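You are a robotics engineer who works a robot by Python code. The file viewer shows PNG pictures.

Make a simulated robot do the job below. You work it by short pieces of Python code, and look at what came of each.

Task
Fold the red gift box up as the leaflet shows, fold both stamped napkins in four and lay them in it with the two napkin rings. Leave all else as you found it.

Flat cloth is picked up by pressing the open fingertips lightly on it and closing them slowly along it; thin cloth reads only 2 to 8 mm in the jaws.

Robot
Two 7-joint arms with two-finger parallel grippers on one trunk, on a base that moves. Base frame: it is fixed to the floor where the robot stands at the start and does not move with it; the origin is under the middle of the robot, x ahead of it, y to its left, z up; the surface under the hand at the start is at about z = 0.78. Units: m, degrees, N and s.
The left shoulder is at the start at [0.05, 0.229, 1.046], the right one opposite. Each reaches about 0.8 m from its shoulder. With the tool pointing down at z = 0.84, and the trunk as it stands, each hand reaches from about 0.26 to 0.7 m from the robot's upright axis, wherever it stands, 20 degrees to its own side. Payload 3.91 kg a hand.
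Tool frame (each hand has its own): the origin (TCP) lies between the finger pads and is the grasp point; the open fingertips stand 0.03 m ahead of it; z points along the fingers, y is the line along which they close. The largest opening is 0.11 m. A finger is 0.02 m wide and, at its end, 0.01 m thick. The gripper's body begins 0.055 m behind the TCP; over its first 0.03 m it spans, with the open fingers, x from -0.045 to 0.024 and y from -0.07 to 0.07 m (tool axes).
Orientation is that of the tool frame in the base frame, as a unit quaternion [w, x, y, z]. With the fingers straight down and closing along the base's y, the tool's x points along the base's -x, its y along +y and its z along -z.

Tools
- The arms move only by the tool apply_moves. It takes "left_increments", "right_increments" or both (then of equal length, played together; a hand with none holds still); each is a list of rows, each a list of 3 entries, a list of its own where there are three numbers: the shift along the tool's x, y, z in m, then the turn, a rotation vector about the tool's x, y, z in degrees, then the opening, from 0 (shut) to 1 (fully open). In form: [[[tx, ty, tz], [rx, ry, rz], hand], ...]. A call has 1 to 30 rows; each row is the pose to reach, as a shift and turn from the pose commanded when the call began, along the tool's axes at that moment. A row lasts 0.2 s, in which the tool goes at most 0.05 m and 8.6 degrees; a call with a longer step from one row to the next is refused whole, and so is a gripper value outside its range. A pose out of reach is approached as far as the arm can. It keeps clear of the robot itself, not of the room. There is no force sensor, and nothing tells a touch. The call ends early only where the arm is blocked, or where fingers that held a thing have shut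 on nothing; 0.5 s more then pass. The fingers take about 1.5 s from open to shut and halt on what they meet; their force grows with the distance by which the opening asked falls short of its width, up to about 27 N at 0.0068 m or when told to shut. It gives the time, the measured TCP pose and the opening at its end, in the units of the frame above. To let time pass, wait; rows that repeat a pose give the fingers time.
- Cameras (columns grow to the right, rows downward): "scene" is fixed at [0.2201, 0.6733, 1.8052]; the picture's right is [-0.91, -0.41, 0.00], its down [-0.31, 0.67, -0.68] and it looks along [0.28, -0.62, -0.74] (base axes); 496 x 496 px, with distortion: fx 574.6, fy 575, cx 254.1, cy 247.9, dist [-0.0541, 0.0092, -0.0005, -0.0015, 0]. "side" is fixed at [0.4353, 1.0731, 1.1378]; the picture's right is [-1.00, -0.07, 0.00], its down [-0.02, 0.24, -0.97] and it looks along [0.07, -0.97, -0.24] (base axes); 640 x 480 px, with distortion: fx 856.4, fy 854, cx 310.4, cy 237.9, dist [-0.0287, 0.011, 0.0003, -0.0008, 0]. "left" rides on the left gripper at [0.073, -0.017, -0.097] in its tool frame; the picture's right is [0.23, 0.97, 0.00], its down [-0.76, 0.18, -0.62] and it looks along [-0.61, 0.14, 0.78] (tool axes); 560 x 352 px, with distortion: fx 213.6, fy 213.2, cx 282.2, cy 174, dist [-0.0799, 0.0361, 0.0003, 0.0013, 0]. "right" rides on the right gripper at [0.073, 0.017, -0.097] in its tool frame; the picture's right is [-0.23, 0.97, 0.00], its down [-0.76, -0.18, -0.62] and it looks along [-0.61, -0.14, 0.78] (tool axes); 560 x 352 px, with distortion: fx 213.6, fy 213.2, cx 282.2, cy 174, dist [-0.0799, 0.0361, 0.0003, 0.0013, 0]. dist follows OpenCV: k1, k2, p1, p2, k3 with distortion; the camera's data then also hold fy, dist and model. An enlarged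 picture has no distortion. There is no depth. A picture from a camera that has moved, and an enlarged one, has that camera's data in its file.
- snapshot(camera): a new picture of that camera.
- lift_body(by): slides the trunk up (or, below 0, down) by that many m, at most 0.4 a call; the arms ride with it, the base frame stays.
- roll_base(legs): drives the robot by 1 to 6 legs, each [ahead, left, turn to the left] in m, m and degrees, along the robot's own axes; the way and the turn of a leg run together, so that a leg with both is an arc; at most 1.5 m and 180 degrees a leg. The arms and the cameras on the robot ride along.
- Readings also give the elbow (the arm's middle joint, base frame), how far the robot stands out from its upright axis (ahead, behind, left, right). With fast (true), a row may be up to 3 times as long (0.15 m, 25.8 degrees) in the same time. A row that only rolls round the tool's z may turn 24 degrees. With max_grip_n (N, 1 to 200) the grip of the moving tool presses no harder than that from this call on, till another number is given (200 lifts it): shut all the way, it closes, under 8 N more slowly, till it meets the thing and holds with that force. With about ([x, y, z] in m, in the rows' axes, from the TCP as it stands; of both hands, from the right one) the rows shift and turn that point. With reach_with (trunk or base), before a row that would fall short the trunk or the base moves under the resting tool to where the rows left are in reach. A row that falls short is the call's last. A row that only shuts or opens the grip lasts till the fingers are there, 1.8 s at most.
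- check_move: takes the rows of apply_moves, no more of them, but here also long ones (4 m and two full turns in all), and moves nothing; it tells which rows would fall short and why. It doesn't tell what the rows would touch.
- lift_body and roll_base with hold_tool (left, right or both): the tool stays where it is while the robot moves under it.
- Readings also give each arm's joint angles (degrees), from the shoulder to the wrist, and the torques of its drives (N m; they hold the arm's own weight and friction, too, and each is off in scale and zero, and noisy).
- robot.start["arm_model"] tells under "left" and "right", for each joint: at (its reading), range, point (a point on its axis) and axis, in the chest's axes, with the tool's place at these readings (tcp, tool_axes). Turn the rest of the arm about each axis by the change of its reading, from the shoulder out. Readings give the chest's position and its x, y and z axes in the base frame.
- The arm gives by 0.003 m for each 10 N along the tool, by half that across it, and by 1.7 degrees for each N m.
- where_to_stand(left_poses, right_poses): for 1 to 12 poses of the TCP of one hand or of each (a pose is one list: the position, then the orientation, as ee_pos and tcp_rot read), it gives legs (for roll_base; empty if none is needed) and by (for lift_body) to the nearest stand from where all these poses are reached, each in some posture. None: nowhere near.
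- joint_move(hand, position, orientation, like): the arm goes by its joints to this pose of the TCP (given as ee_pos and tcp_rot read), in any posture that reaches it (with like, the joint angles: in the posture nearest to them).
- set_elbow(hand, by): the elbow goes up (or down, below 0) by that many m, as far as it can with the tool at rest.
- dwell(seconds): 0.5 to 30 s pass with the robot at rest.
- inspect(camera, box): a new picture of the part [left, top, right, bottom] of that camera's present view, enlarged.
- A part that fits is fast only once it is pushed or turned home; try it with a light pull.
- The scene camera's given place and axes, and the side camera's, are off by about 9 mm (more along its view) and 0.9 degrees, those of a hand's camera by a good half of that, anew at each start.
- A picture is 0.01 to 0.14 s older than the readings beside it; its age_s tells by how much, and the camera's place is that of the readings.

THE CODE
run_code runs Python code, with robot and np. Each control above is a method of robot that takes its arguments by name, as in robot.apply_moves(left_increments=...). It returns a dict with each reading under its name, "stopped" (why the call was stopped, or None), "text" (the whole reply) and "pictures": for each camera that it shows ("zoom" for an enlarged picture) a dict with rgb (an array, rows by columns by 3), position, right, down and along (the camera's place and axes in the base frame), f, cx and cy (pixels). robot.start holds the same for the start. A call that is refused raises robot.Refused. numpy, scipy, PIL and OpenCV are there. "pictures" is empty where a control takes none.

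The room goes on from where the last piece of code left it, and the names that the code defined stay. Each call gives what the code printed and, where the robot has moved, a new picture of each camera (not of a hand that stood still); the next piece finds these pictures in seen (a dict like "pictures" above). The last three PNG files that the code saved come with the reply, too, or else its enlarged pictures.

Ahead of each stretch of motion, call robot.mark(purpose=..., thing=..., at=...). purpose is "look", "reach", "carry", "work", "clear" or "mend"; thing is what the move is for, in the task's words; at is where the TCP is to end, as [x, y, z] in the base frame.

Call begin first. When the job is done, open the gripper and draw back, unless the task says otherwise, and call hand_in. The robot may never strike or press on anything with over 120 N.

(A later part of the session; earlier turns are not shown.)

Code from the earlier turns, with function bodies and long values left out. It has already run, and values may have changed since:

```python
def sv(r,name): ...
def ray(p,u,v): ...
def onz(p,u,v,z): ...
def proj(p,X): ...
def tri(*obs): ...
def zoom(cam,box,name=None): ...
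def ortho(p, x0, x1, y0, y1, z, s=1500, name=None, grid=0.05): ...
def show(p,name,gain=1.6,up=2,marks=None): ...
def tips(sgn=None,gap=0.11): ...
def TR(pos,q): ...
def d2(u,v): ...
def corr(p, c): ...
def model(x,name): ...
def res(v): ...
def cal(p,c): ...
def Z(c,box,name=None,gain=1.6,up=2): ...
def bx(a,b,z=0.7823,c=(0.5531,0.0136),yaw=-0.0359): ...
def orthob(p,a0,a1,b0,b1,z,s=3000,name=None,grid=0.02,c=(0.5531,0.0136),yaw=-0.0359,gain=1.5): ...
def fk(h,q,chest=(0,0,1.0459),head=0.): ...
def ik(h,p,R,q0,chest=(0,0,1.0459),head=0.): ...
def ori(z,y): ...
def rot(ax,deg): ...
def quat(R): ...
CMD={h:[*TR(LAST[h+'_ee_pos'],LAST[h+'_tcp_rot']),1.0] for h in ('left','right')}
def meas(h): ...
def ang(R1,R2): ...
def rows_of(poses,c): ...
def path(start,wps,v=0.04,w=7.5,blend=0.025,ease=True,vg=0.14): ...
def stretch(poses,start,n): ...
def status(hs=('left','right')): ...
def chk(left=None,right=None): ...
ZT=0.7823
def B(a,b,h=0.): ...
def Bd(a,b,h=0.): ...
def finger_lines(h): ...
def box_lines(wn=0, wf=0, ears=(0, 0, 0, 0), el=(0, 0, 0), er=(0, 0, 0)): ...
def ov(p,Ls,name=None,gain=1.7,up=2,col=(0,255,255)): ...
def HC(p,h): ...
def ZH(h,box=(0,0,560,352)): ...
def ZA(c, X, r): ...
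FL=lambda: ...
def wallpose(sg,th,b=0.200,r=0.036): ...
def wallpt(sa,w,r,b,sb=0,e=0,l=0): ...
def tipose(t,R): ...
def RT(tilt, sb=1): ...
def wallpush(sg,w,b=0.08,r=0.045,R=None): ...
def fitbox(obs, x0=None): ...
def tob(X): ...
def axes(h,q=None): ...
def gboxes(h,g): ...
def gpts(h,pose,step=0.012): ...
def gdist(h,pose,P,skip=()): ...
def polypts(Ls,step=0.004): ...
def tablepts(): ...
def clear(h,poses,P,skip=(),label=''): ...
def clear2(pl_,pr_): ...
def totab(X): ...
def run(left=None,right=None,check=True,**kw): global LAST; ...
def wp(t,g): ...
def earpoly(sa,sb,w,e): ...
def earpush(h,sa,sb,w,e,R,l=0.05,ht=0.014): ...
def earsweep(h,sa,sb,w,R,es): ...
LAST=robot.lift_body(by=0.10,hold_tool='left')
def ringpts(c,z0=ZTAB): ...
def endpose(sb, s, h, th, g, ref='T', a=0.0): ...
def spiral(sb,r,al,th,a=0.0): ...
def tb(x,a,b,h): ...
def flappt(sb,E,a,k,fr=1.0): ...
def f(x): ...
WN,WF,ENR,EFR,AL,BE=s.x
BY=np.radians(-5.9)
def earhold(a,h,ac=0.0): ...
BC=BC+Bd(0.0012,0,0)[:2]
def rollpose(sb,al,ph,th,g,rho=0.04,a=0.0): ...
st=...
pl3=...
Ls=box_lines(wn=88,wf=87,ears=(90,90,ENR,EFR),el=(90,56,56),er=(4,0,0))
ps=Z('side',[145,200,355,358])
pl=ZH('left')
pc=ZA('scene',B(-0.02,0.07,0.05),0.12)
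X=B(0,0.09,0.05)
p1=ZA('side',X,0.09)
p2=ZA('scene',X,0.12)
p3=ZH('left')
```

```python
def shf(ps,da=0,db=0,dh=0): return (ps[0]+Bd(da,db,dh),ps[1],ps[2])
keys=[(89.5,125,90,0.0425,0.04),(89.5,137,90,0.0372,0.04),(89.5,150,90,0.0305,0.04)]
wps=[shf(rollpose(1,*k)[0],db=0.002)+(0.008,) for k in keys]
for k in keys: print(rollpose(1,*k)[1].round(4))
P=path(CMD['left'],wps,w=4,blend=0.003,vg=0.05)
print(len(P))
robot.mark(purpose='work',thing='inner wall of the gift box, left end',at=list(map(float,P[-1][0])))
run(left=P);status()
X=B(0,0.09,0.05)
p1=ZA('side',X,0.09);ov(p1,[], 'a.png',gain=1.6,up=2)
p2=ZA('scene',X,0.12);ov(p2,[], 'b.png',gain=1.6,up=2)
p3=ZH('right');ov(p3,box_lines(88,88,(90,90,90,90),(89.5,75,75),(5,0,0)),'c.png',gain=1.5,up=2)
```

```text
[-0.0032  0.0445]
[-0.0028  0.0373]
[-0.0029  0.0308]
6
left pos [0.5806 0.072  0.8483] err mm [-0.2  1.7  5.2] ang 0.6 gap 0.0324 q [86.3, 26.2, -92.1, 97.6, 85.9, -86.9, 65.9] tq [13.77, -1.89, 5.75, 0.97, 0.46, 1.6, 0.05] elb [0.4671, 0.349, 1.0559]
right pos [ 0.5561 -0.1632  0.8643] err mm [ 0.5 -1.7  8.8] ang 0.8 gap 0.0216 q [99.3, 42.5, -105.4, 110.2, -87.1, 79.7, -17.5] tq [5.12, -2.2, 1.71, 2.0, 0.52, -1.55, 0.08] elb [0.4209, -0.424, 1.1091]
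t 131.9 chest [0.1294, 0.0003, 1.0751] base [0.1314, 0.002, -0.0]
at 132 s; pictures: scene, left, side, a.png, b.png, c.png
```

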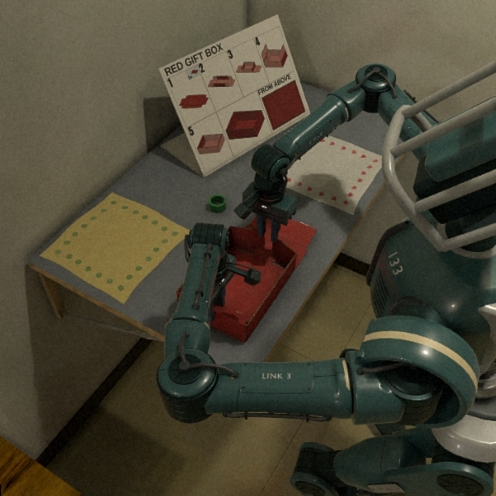

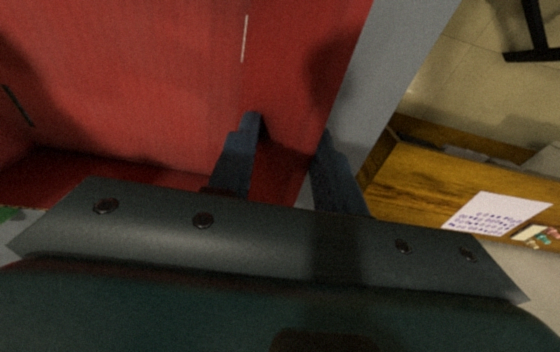

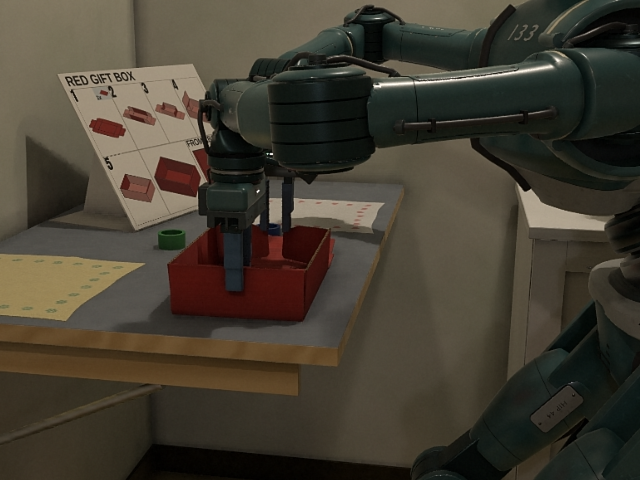

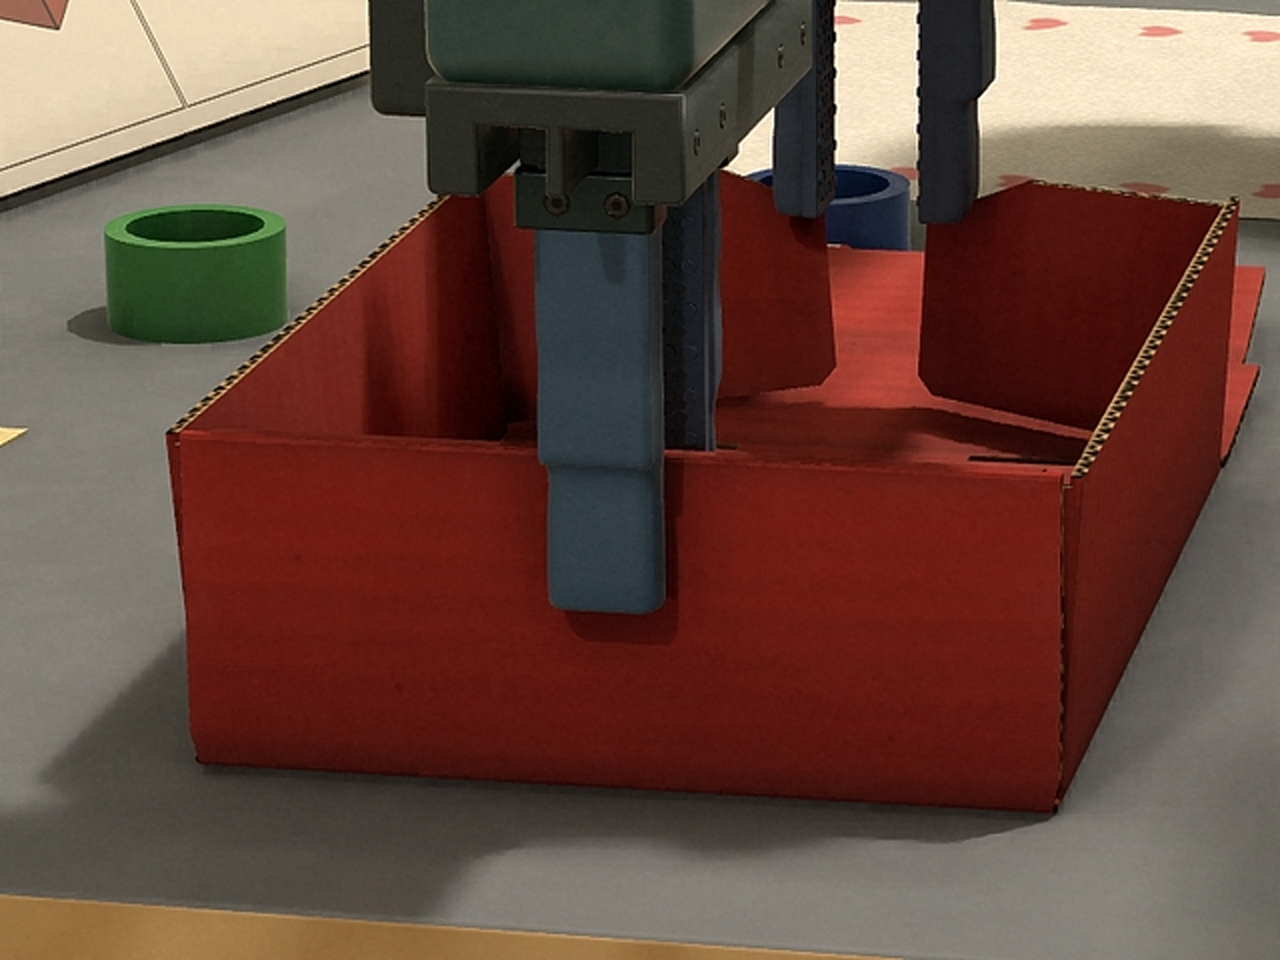

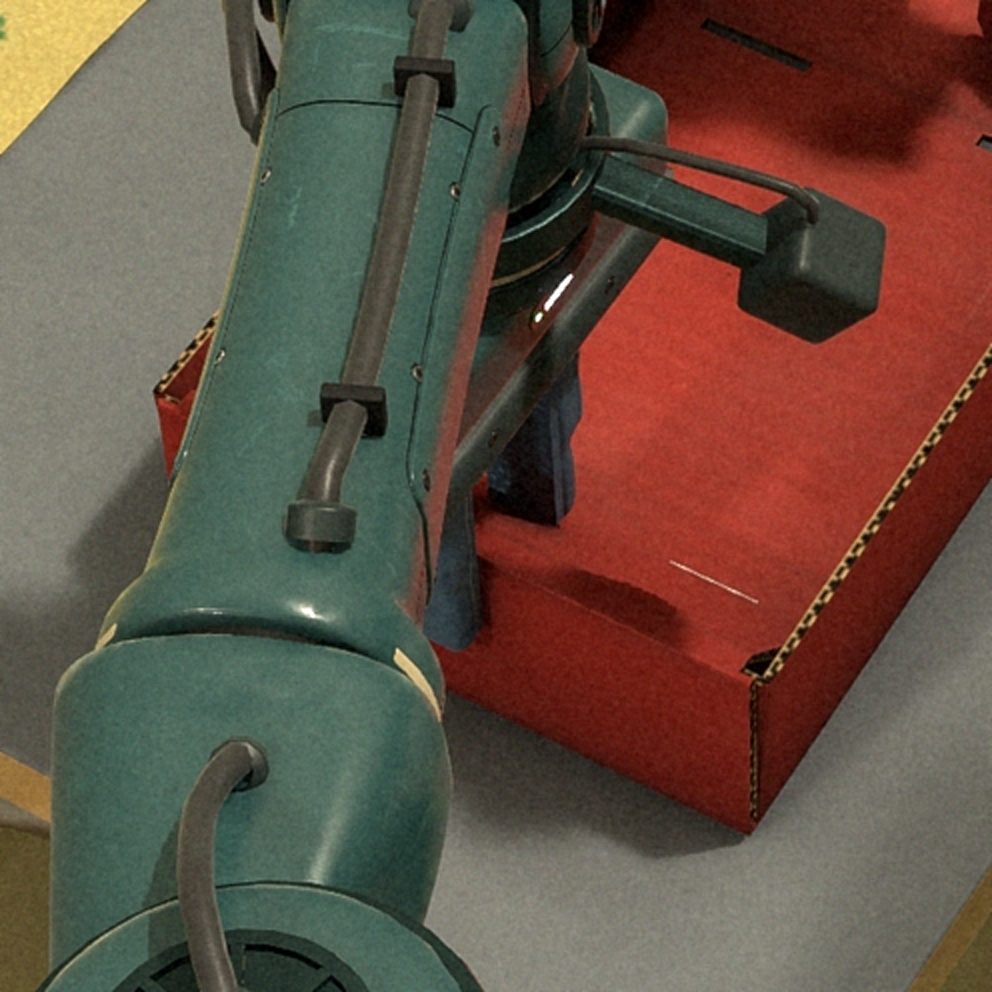

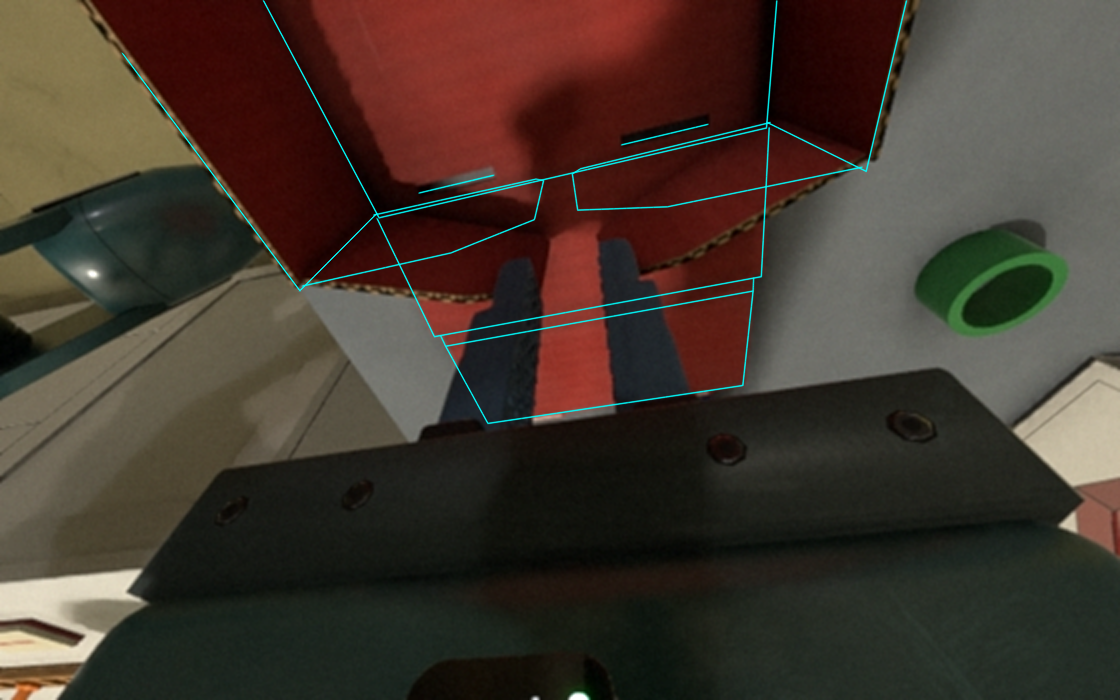

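```python
keys=[(89.5,165,90,0.021,0.04),(89.5,175,90,0.0145,0.04)]
for k in keys: print(rollpose(1,*k)[1].round(4))
wps=[shf(rollpose(1,*k)[0],db=0.002)+(0.005,) for k in keys]
fin=(B(0,0.1095+0.002,0.0225+0.03),RT(0,1),0.0)
wps.append((fin[0],fin[1],0.0085/0.11,0.004))
P=path(CMD['left'],wps,w=4,blend=0.002,vg=0.045)
P+= [(fin[0],fin[1],0.0)]*2
print(len(P))
robot.mark(purpose='work',thing='inner wall of the gift box, left end',at=list(map(float,P[-1][0])))
run(left=P,max_grip_n=18);status();print(LAST['text'])
X=B(0,0.09,0.05)
p1=ZA('side',X,0.09);ov(p1,[], 'a.png',gain=1.6,up=2)
p2=ZA('scene',X,0.12);ov(p2,[], 'b.png',gain=1.6,up=2)
p3=ZH('left');ov(p3,[],'c.png',gain=1.8,up=2)
```

```text
[-0.0027  0.0256]
[-0.003   0.0235]
8
left pos [0.5808 0.0779 0.8416] err mm [-0.9 -1.2  6.8] ang 0.9 gap 0.0209 q [85.5, 27.6, -92.3, 98.5, 84.9, -85.7, 65.2] tq [12.78, -0.46, 3.41, 0.48, 0.19, 0.22, 0.11] elb [0.463, 0.3561, 1.0521]
right pos [ 0.5562 -0.1636  0.8641] err mm [ 0.6 -2.1  8.6] ang 0.8 gap 0.0216 q [99.3, 42.5, -105.4, 110.2, -87.3, 79.7, -17.5] tq [5.37, -1.62, 1.89, 2.43, 0.66, -1.61, 0.07] elb [0.4209, -0.424, 1.1091]
t 133.6 chest [0.1292, 0.0001, 1.075] base [0.1315, 0.002, -0.0]
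t: 133.6
left_ee_pos: [0.5808, 0.0779, 0.8416]
left_tcp_rot: [0.007, 0.051, 0.999, -0.003]
left_finger_gap: 0.0209
left_joint angles: [85.5, 27.6, -92.3, 98.5, 84.9, -85.7, 65.2]
left_joint torques: [12.78, -0.46, 3.41, 0.48, 0.19, 0.22, 0.11]
left_elbow: [0.463, 0.3561, 1.0521]
right_ee_pos: [0.5562, -0.1636, 0.8641]
right_tcp_rot: [0.007, 0.742, 0.67, -0.002]
right_finger_gap: 0.0216
right_joint angles: [99.3, 42.5, -105.4, 110.2, -87.3, 79.7, -17.5]
right_joint torques: [5.37, -1.62, 1.89, 2.43, 0.66, -1.61, 0.07]
right_elbow: [0.4209, -0.424, 1.1091]
left joints allow a turn about the tool's z of: [230.0, -110.0]
trunk travel left (down, up): [-0.296, 0.207]
robot x, y, heading: [0.1315, 0.002, -0.0]
stands out: [0.49, 0.3, 0.41, 0.49]
chest position: [0.1292, 0.0001, 1.075]
chest axes: [[1.0, 0.0013, 0.0021], [-0.0013, 1.0, 0.0002], [-0.0021, -0.0002, 1.0]]
at 134 s; pictures: scene, left, side, a.png, b.png, c.png
```

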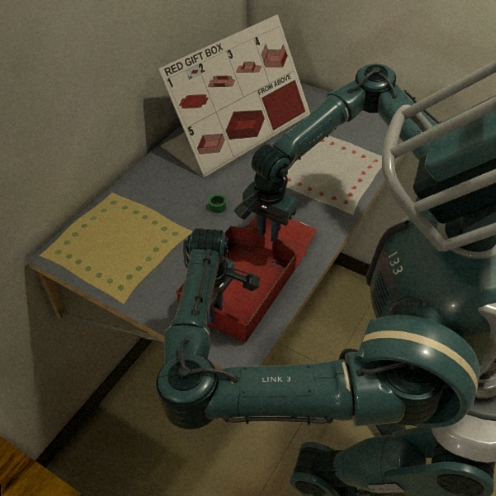

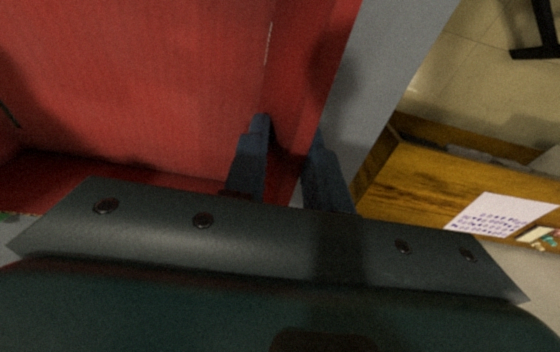

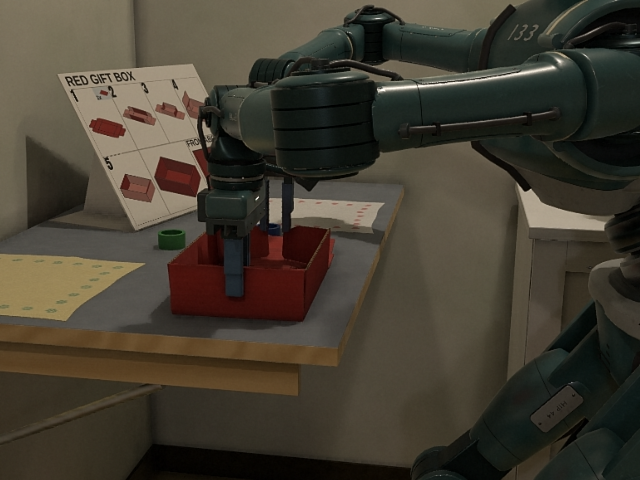

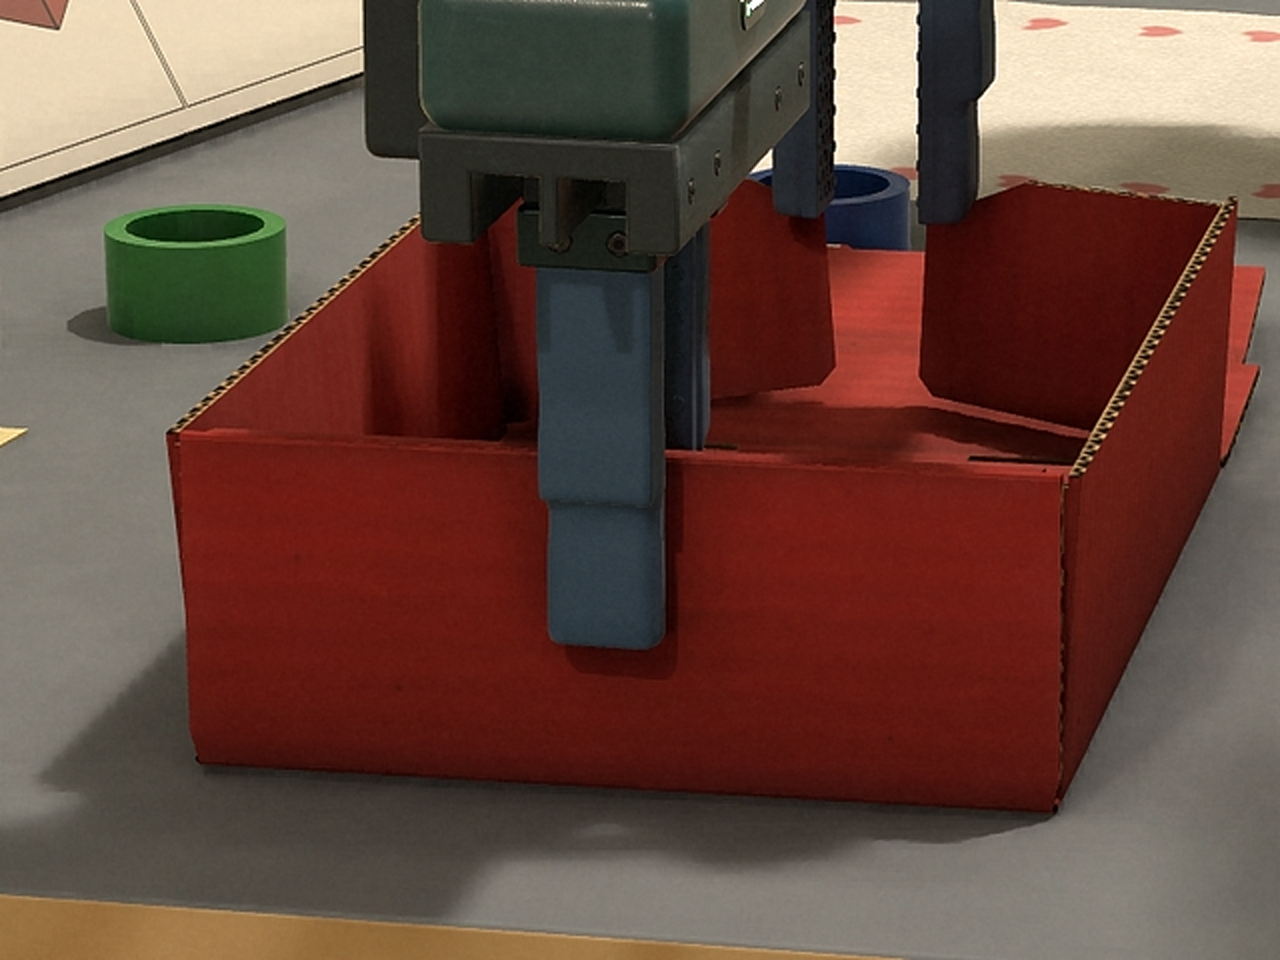

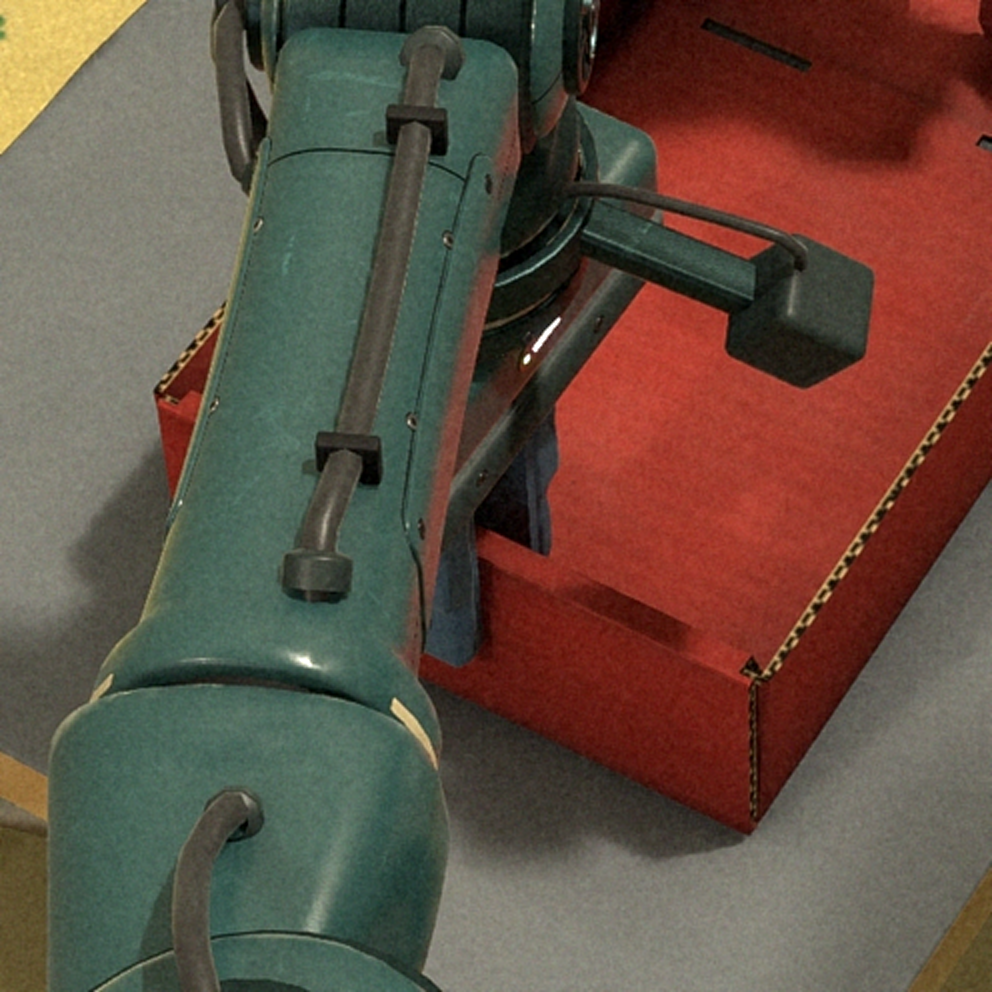

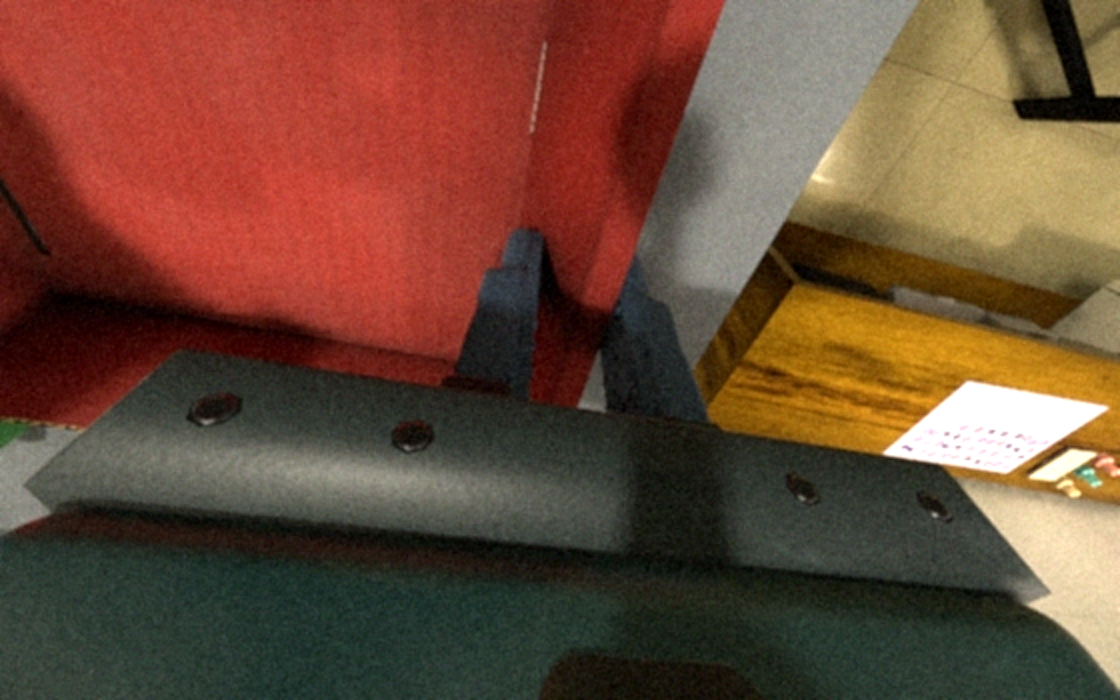

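```python
pz=ZH('left',(210,0,370,100));ov(pz,[],'a.png',gain=2.2,up=2)
for uv in ((545,43),(532,132)):
    for h in (0,0.003,0.006,0.01):
        print(uv,h,tob(onz(p3,*d2(*uv),ZT+h)).round(4))
for uv in ((725,0),(640,245),(580,405)):
    print('outer top',uv,tob(onz(p3,*d2(*uv),ZT+0.064)).round(4))
for uv in ((655,0),(595,200)):
    print('rim inner',uv,tob(onz(p3,*d2(*uv),ZT+0.065)).round(4))
print(tob(meas('left')[0]))
ov(p3,box_lines(88,88,(90,90,90,90),(89.5,81,81),(5,0,0)),'c.png',gain=1.8,up=2)
```

```text
(545, 43) 0 [-0.0555  0.0871  0.    ]
(545, 43) 0.003 [-0.0557  0.0872  0.003 ]
(545, 43) 0.006 [-0.0559  0.0873  0.006 ]
(545, 43) 0.01 [-0.0561  0.0875  0.01  ]
(532, 132) 0 [-0.031   0.0874  0.    ]
(532, 132) 0.003 [-0.0317  0.0875  0.003 ]
(532, 132) 0.006 [-0.0324  0.0876  0.006 ]
(532, 132) 0.01 [-0.0333  0.0878  0.01  ]
outer top (725, 0) [-0.0716  0.117   0.064 ]
outer top (640, 245) [-0.0281  0.1179  0.064 ]
outer top (580, 405) [0.0276 0.1178 0.064 ]
rim inner (655, 0) [-0.0691  0.1058  0.065 ]
rim inner (595, 200) [-0.036  0.105  0.065]
[-0.0008  0.1102  0.0593]
at 134 s; pictures: a.png, c.png
```

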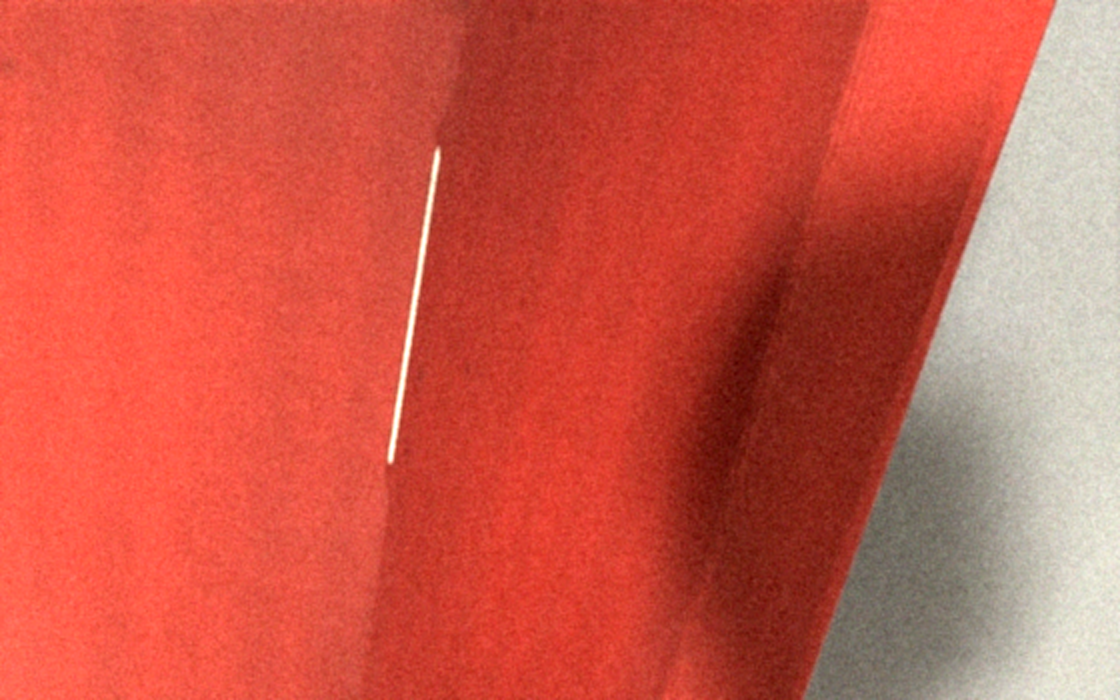

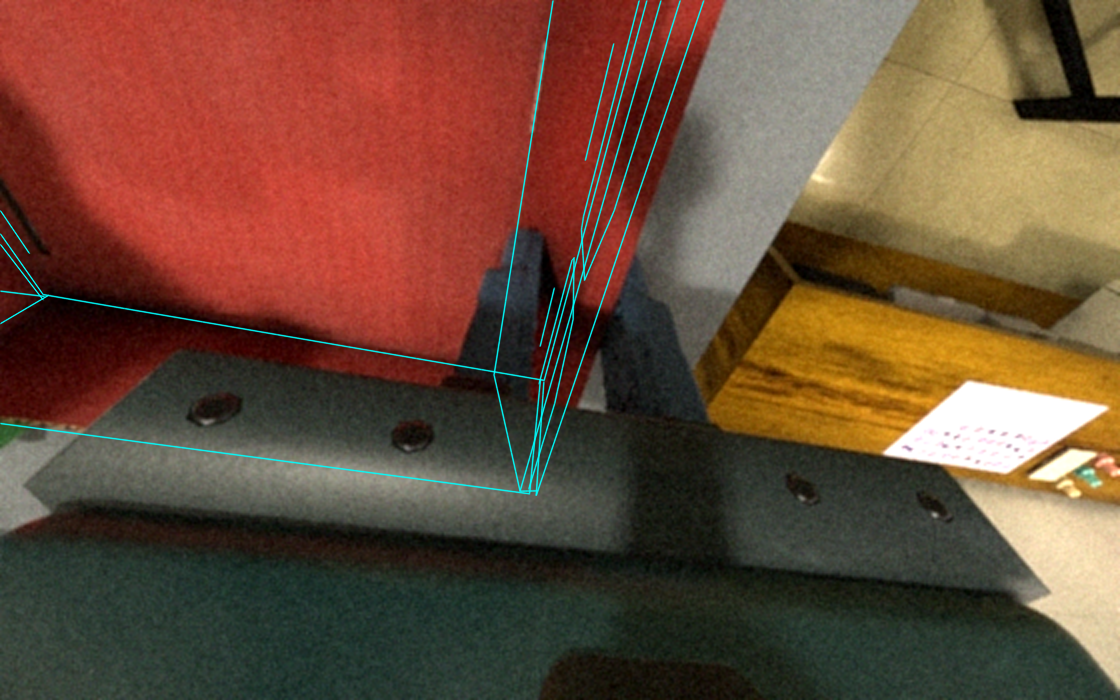

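```python
r=robot.snapshot(camera='left');print(r['text']);print(r.keys())
pz=ZH('left',(230,95,390,215));ov(pz,finger_lines('left') if False else [],'a.png',gain=2.5,up=2)
p2=ZA('scene',B(0,0.115,0.04),0.04);ov(p2,[], 'b.png',gain=2.0,up=2)
```

```text
taken
dict_keys(['stopped', 'text', 'taken', 'pictures'])
at 134 s; pictures: a.png, b.png
```

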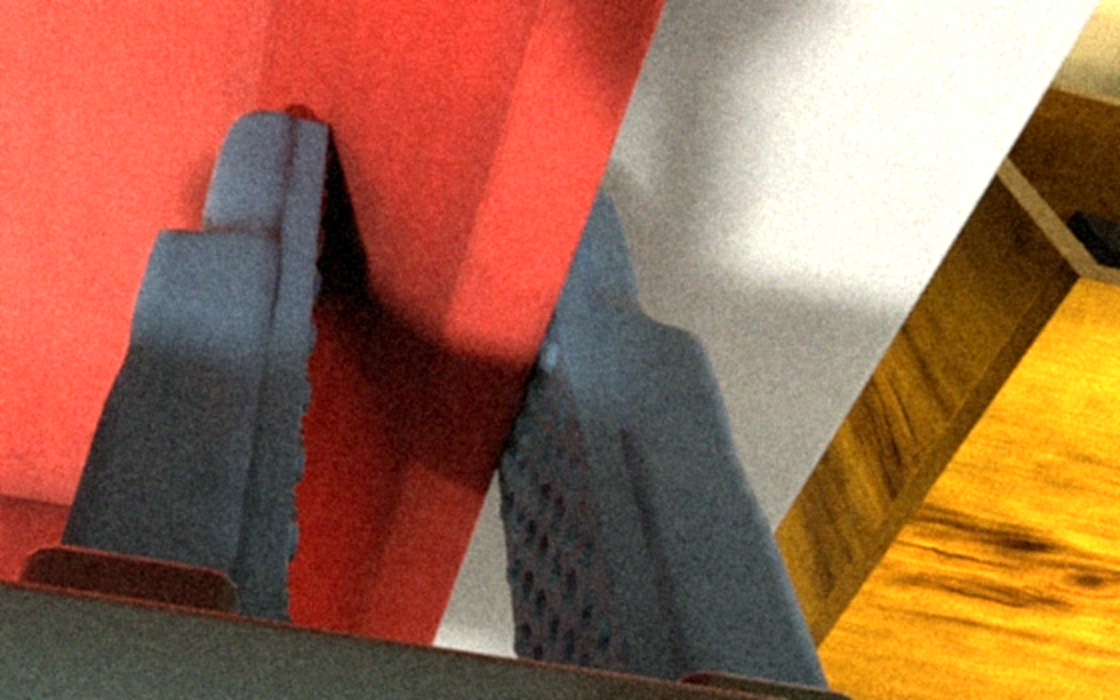

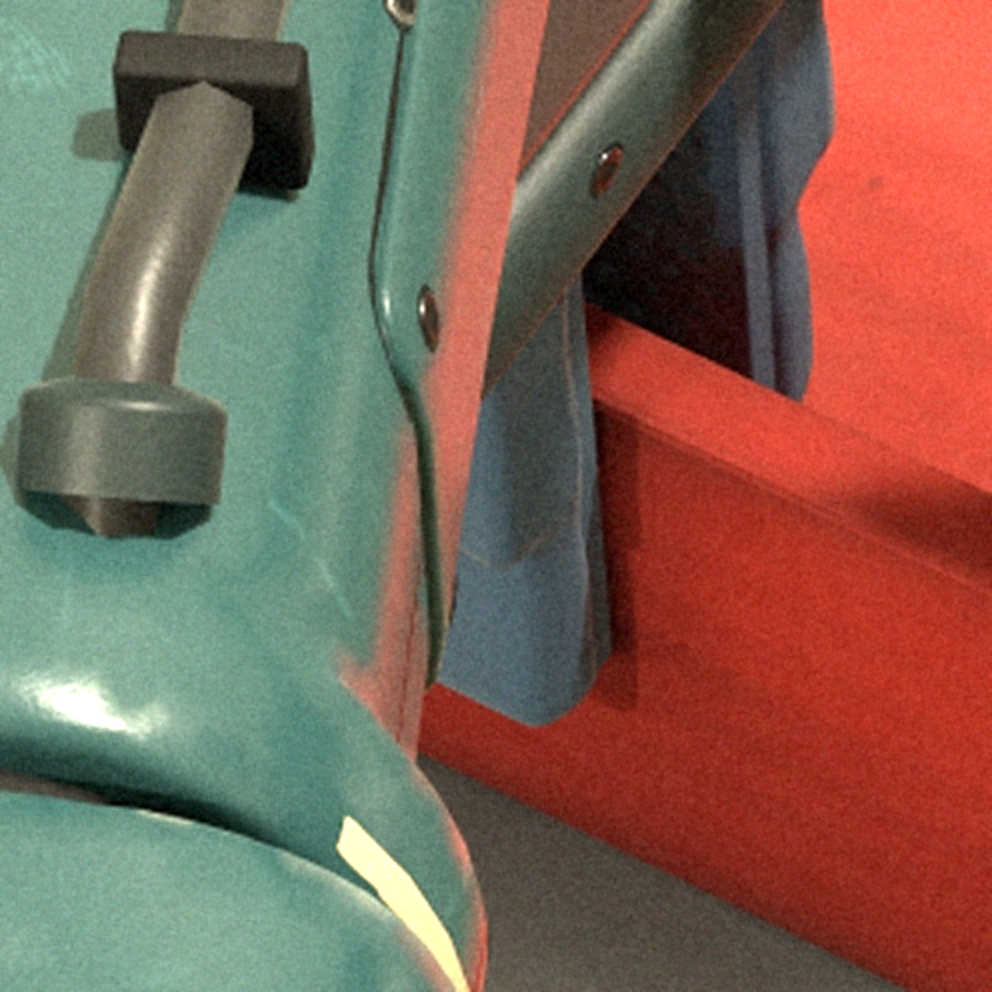

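```python
p0,R0,_=CMD['left']
P=[(p0+Bd(0,0,0.003),R0,0.0),(p0+Bd(0,0,0.0055),R0,0.0),(p0+Bd(0,0,0.0055),R0,0.0),(p0+Bd(0,0,0.0055),R0,0.0)]
robot.mark(purpose='work',thing='inner wall of the gift box, left end',at=list(map(float,P[-1][0])))
run(left=P,max_grip_n=200);status();print([l for l in LAST['text'].split('\n') if 'click' in l.lower() or 'heard' in l.lower()])
X=B(0,0.09,0.05)
p1=ZA('side',X,0.09);ov(p1,[], 'a.png',gain=1.6,up=2)
p2=ZA('scene',X,0.12);ov(p2,[], 'b.png',gain=1.6,up=2)
p3=ZH('left');ov(p3,[],'c.png',gain=1.8,up=2)
```

```text
left pos [0.5809 0.0787 0.8418] err mm [-0.8 -0.4  1.5] ang 1.1 gap 0.0198 q [85.4, 28.0, -92.1, 98.7, 85.0, -85.5, 65.2] tq [16.62, -0.42, 6.36, 1.11, 0.43, -0.38, 0.08] elb [0.463, 0.3569, 1.051]
right pos [ 0.5561 -0.1636  0.864 ] err mm [ 0.5 -2.1  8.5] ang 0.8 gap 0.0216 q [99.3, 42.5, -105.4, 110.3, -87.2, 79.7, -17.5] tq [5.25, -2.14, 1.97, 1.92, 0.5, -1.71, 0.09] elb [0.4209, -0.424, 1.1091]
t 134.5 chest [0.13, -0.0, 1.0749] base [0.1315, 0.002, -0.0]
[]
at 135 s; pictures: scene, side, a.png, b.png, c.png
```

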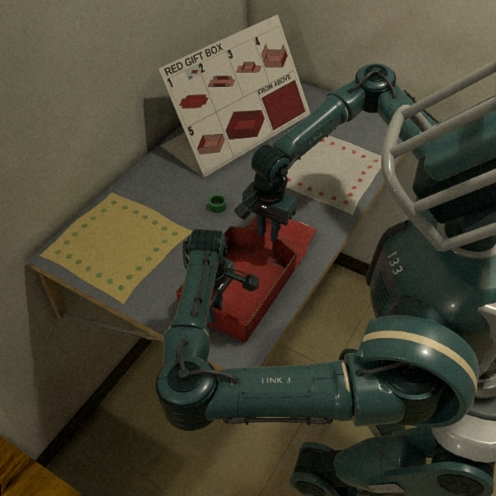

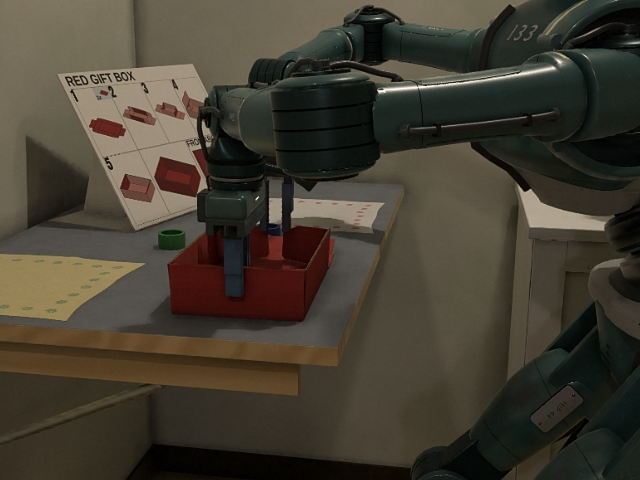

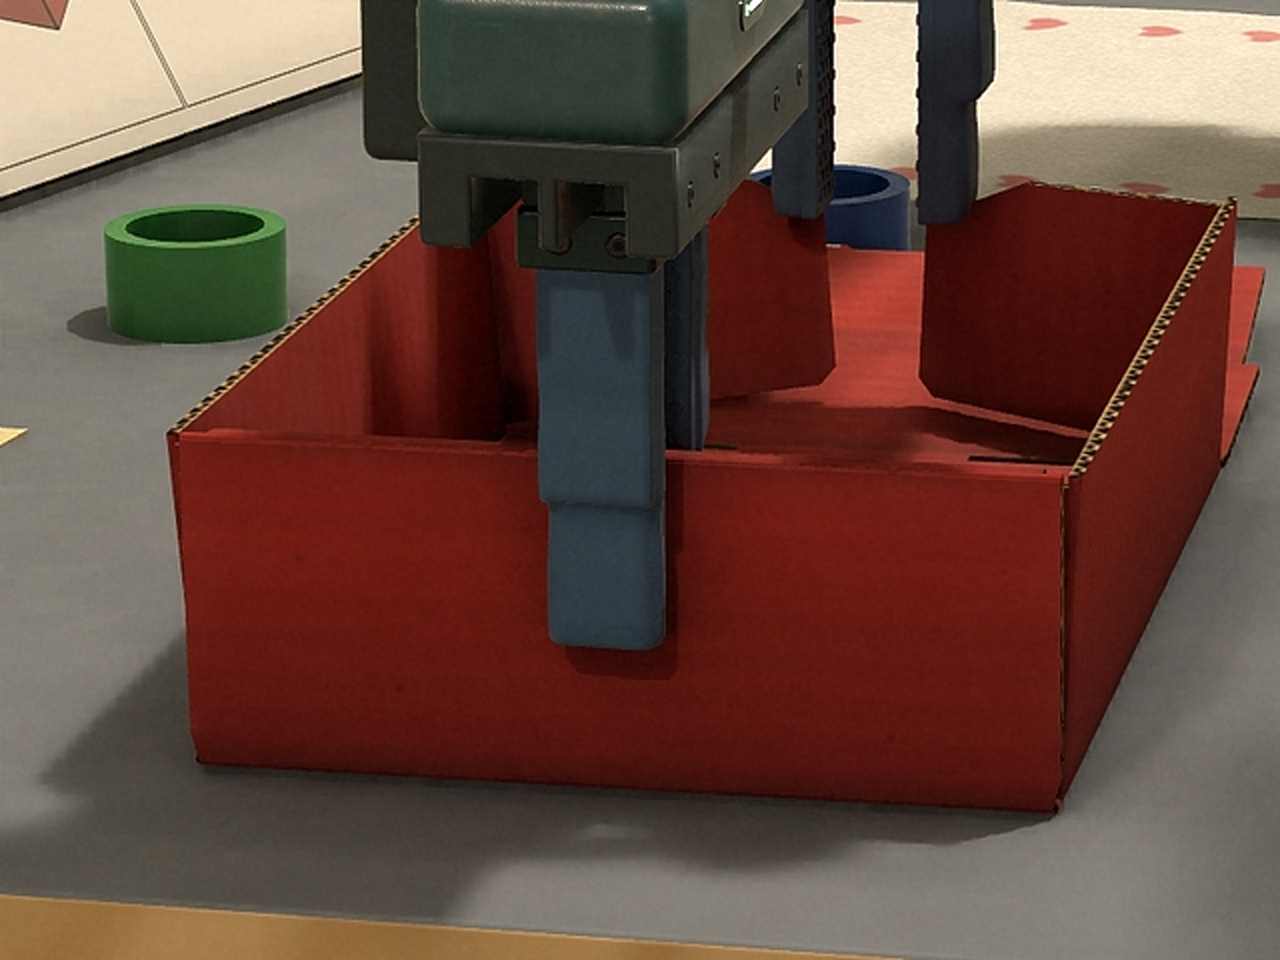

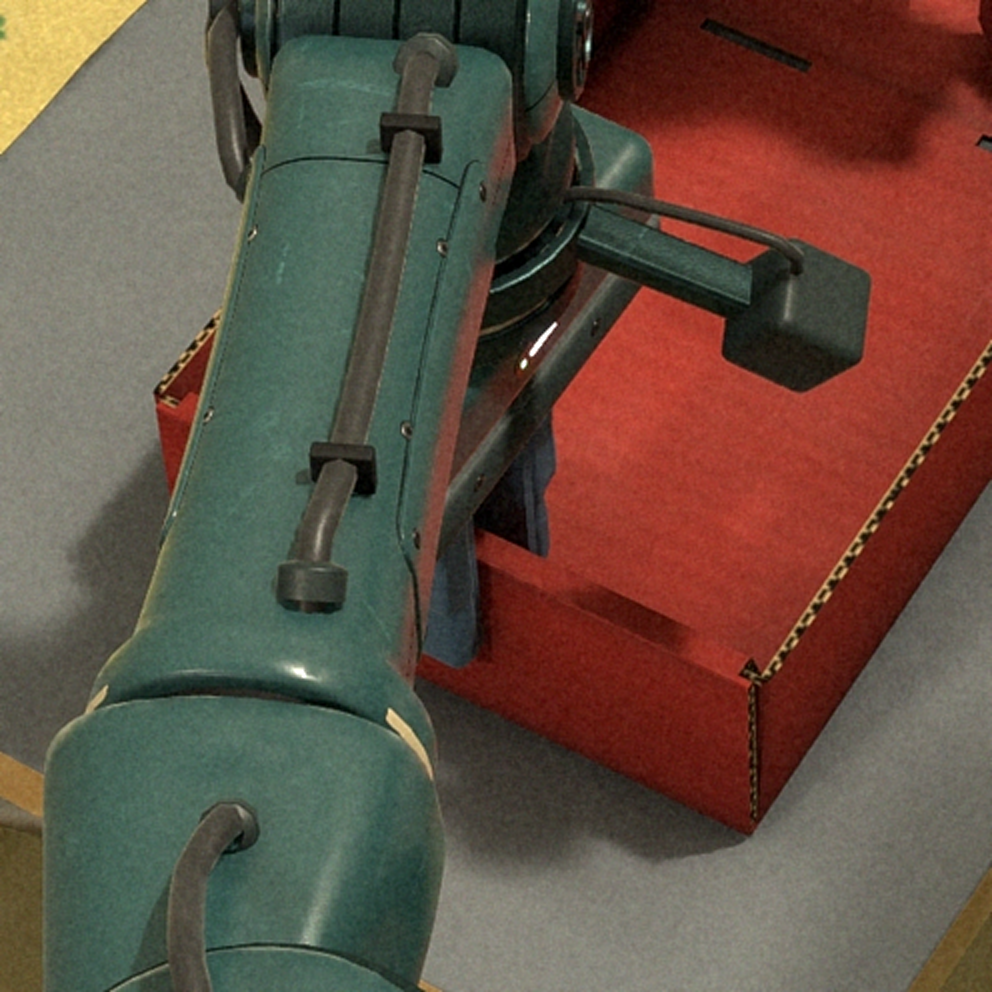

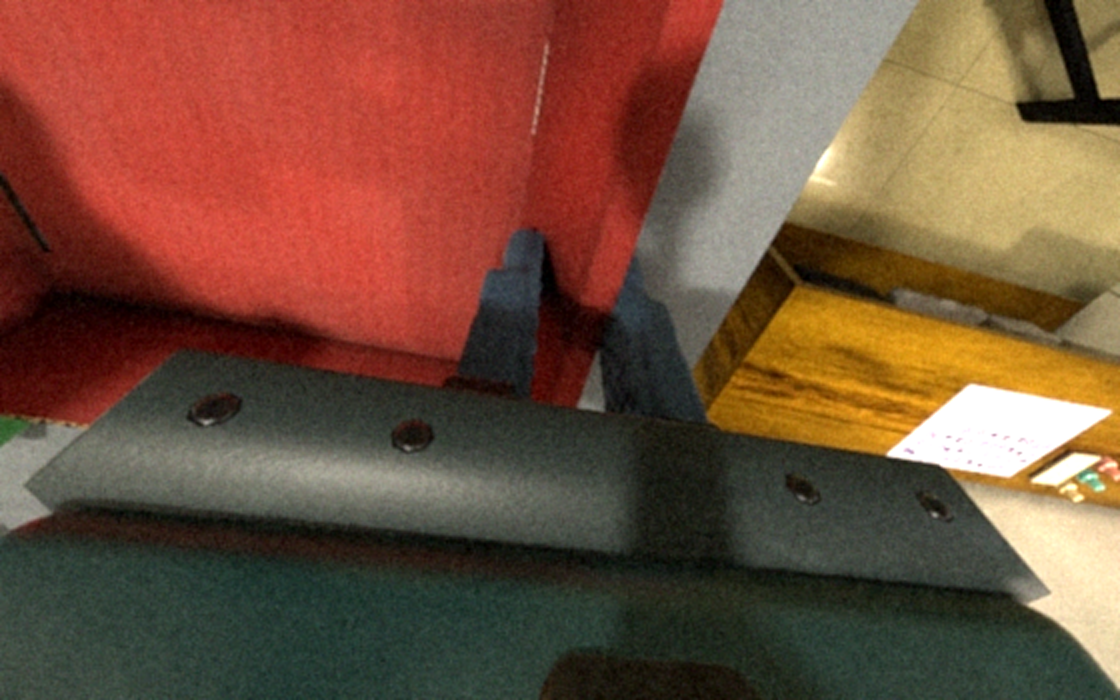

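```python
p1=ZA('side',B(-0.07,0.115,0.055),0.025);ov(p1,[], 'a.png',gain=2.0,up=2)
p2=ZA('scene',B(-0.07,0.11,0.055),0.035);ov(p2,[], 'b.png',gain=2.0,up=2)
p4=ZA('side',B(0.07,0.115,0.055),0.025);ov(p4,[], 'c.png',gain=2.0,up=2)
```

```text
at 135 s; pictures: a.png, b.png, c.png
```

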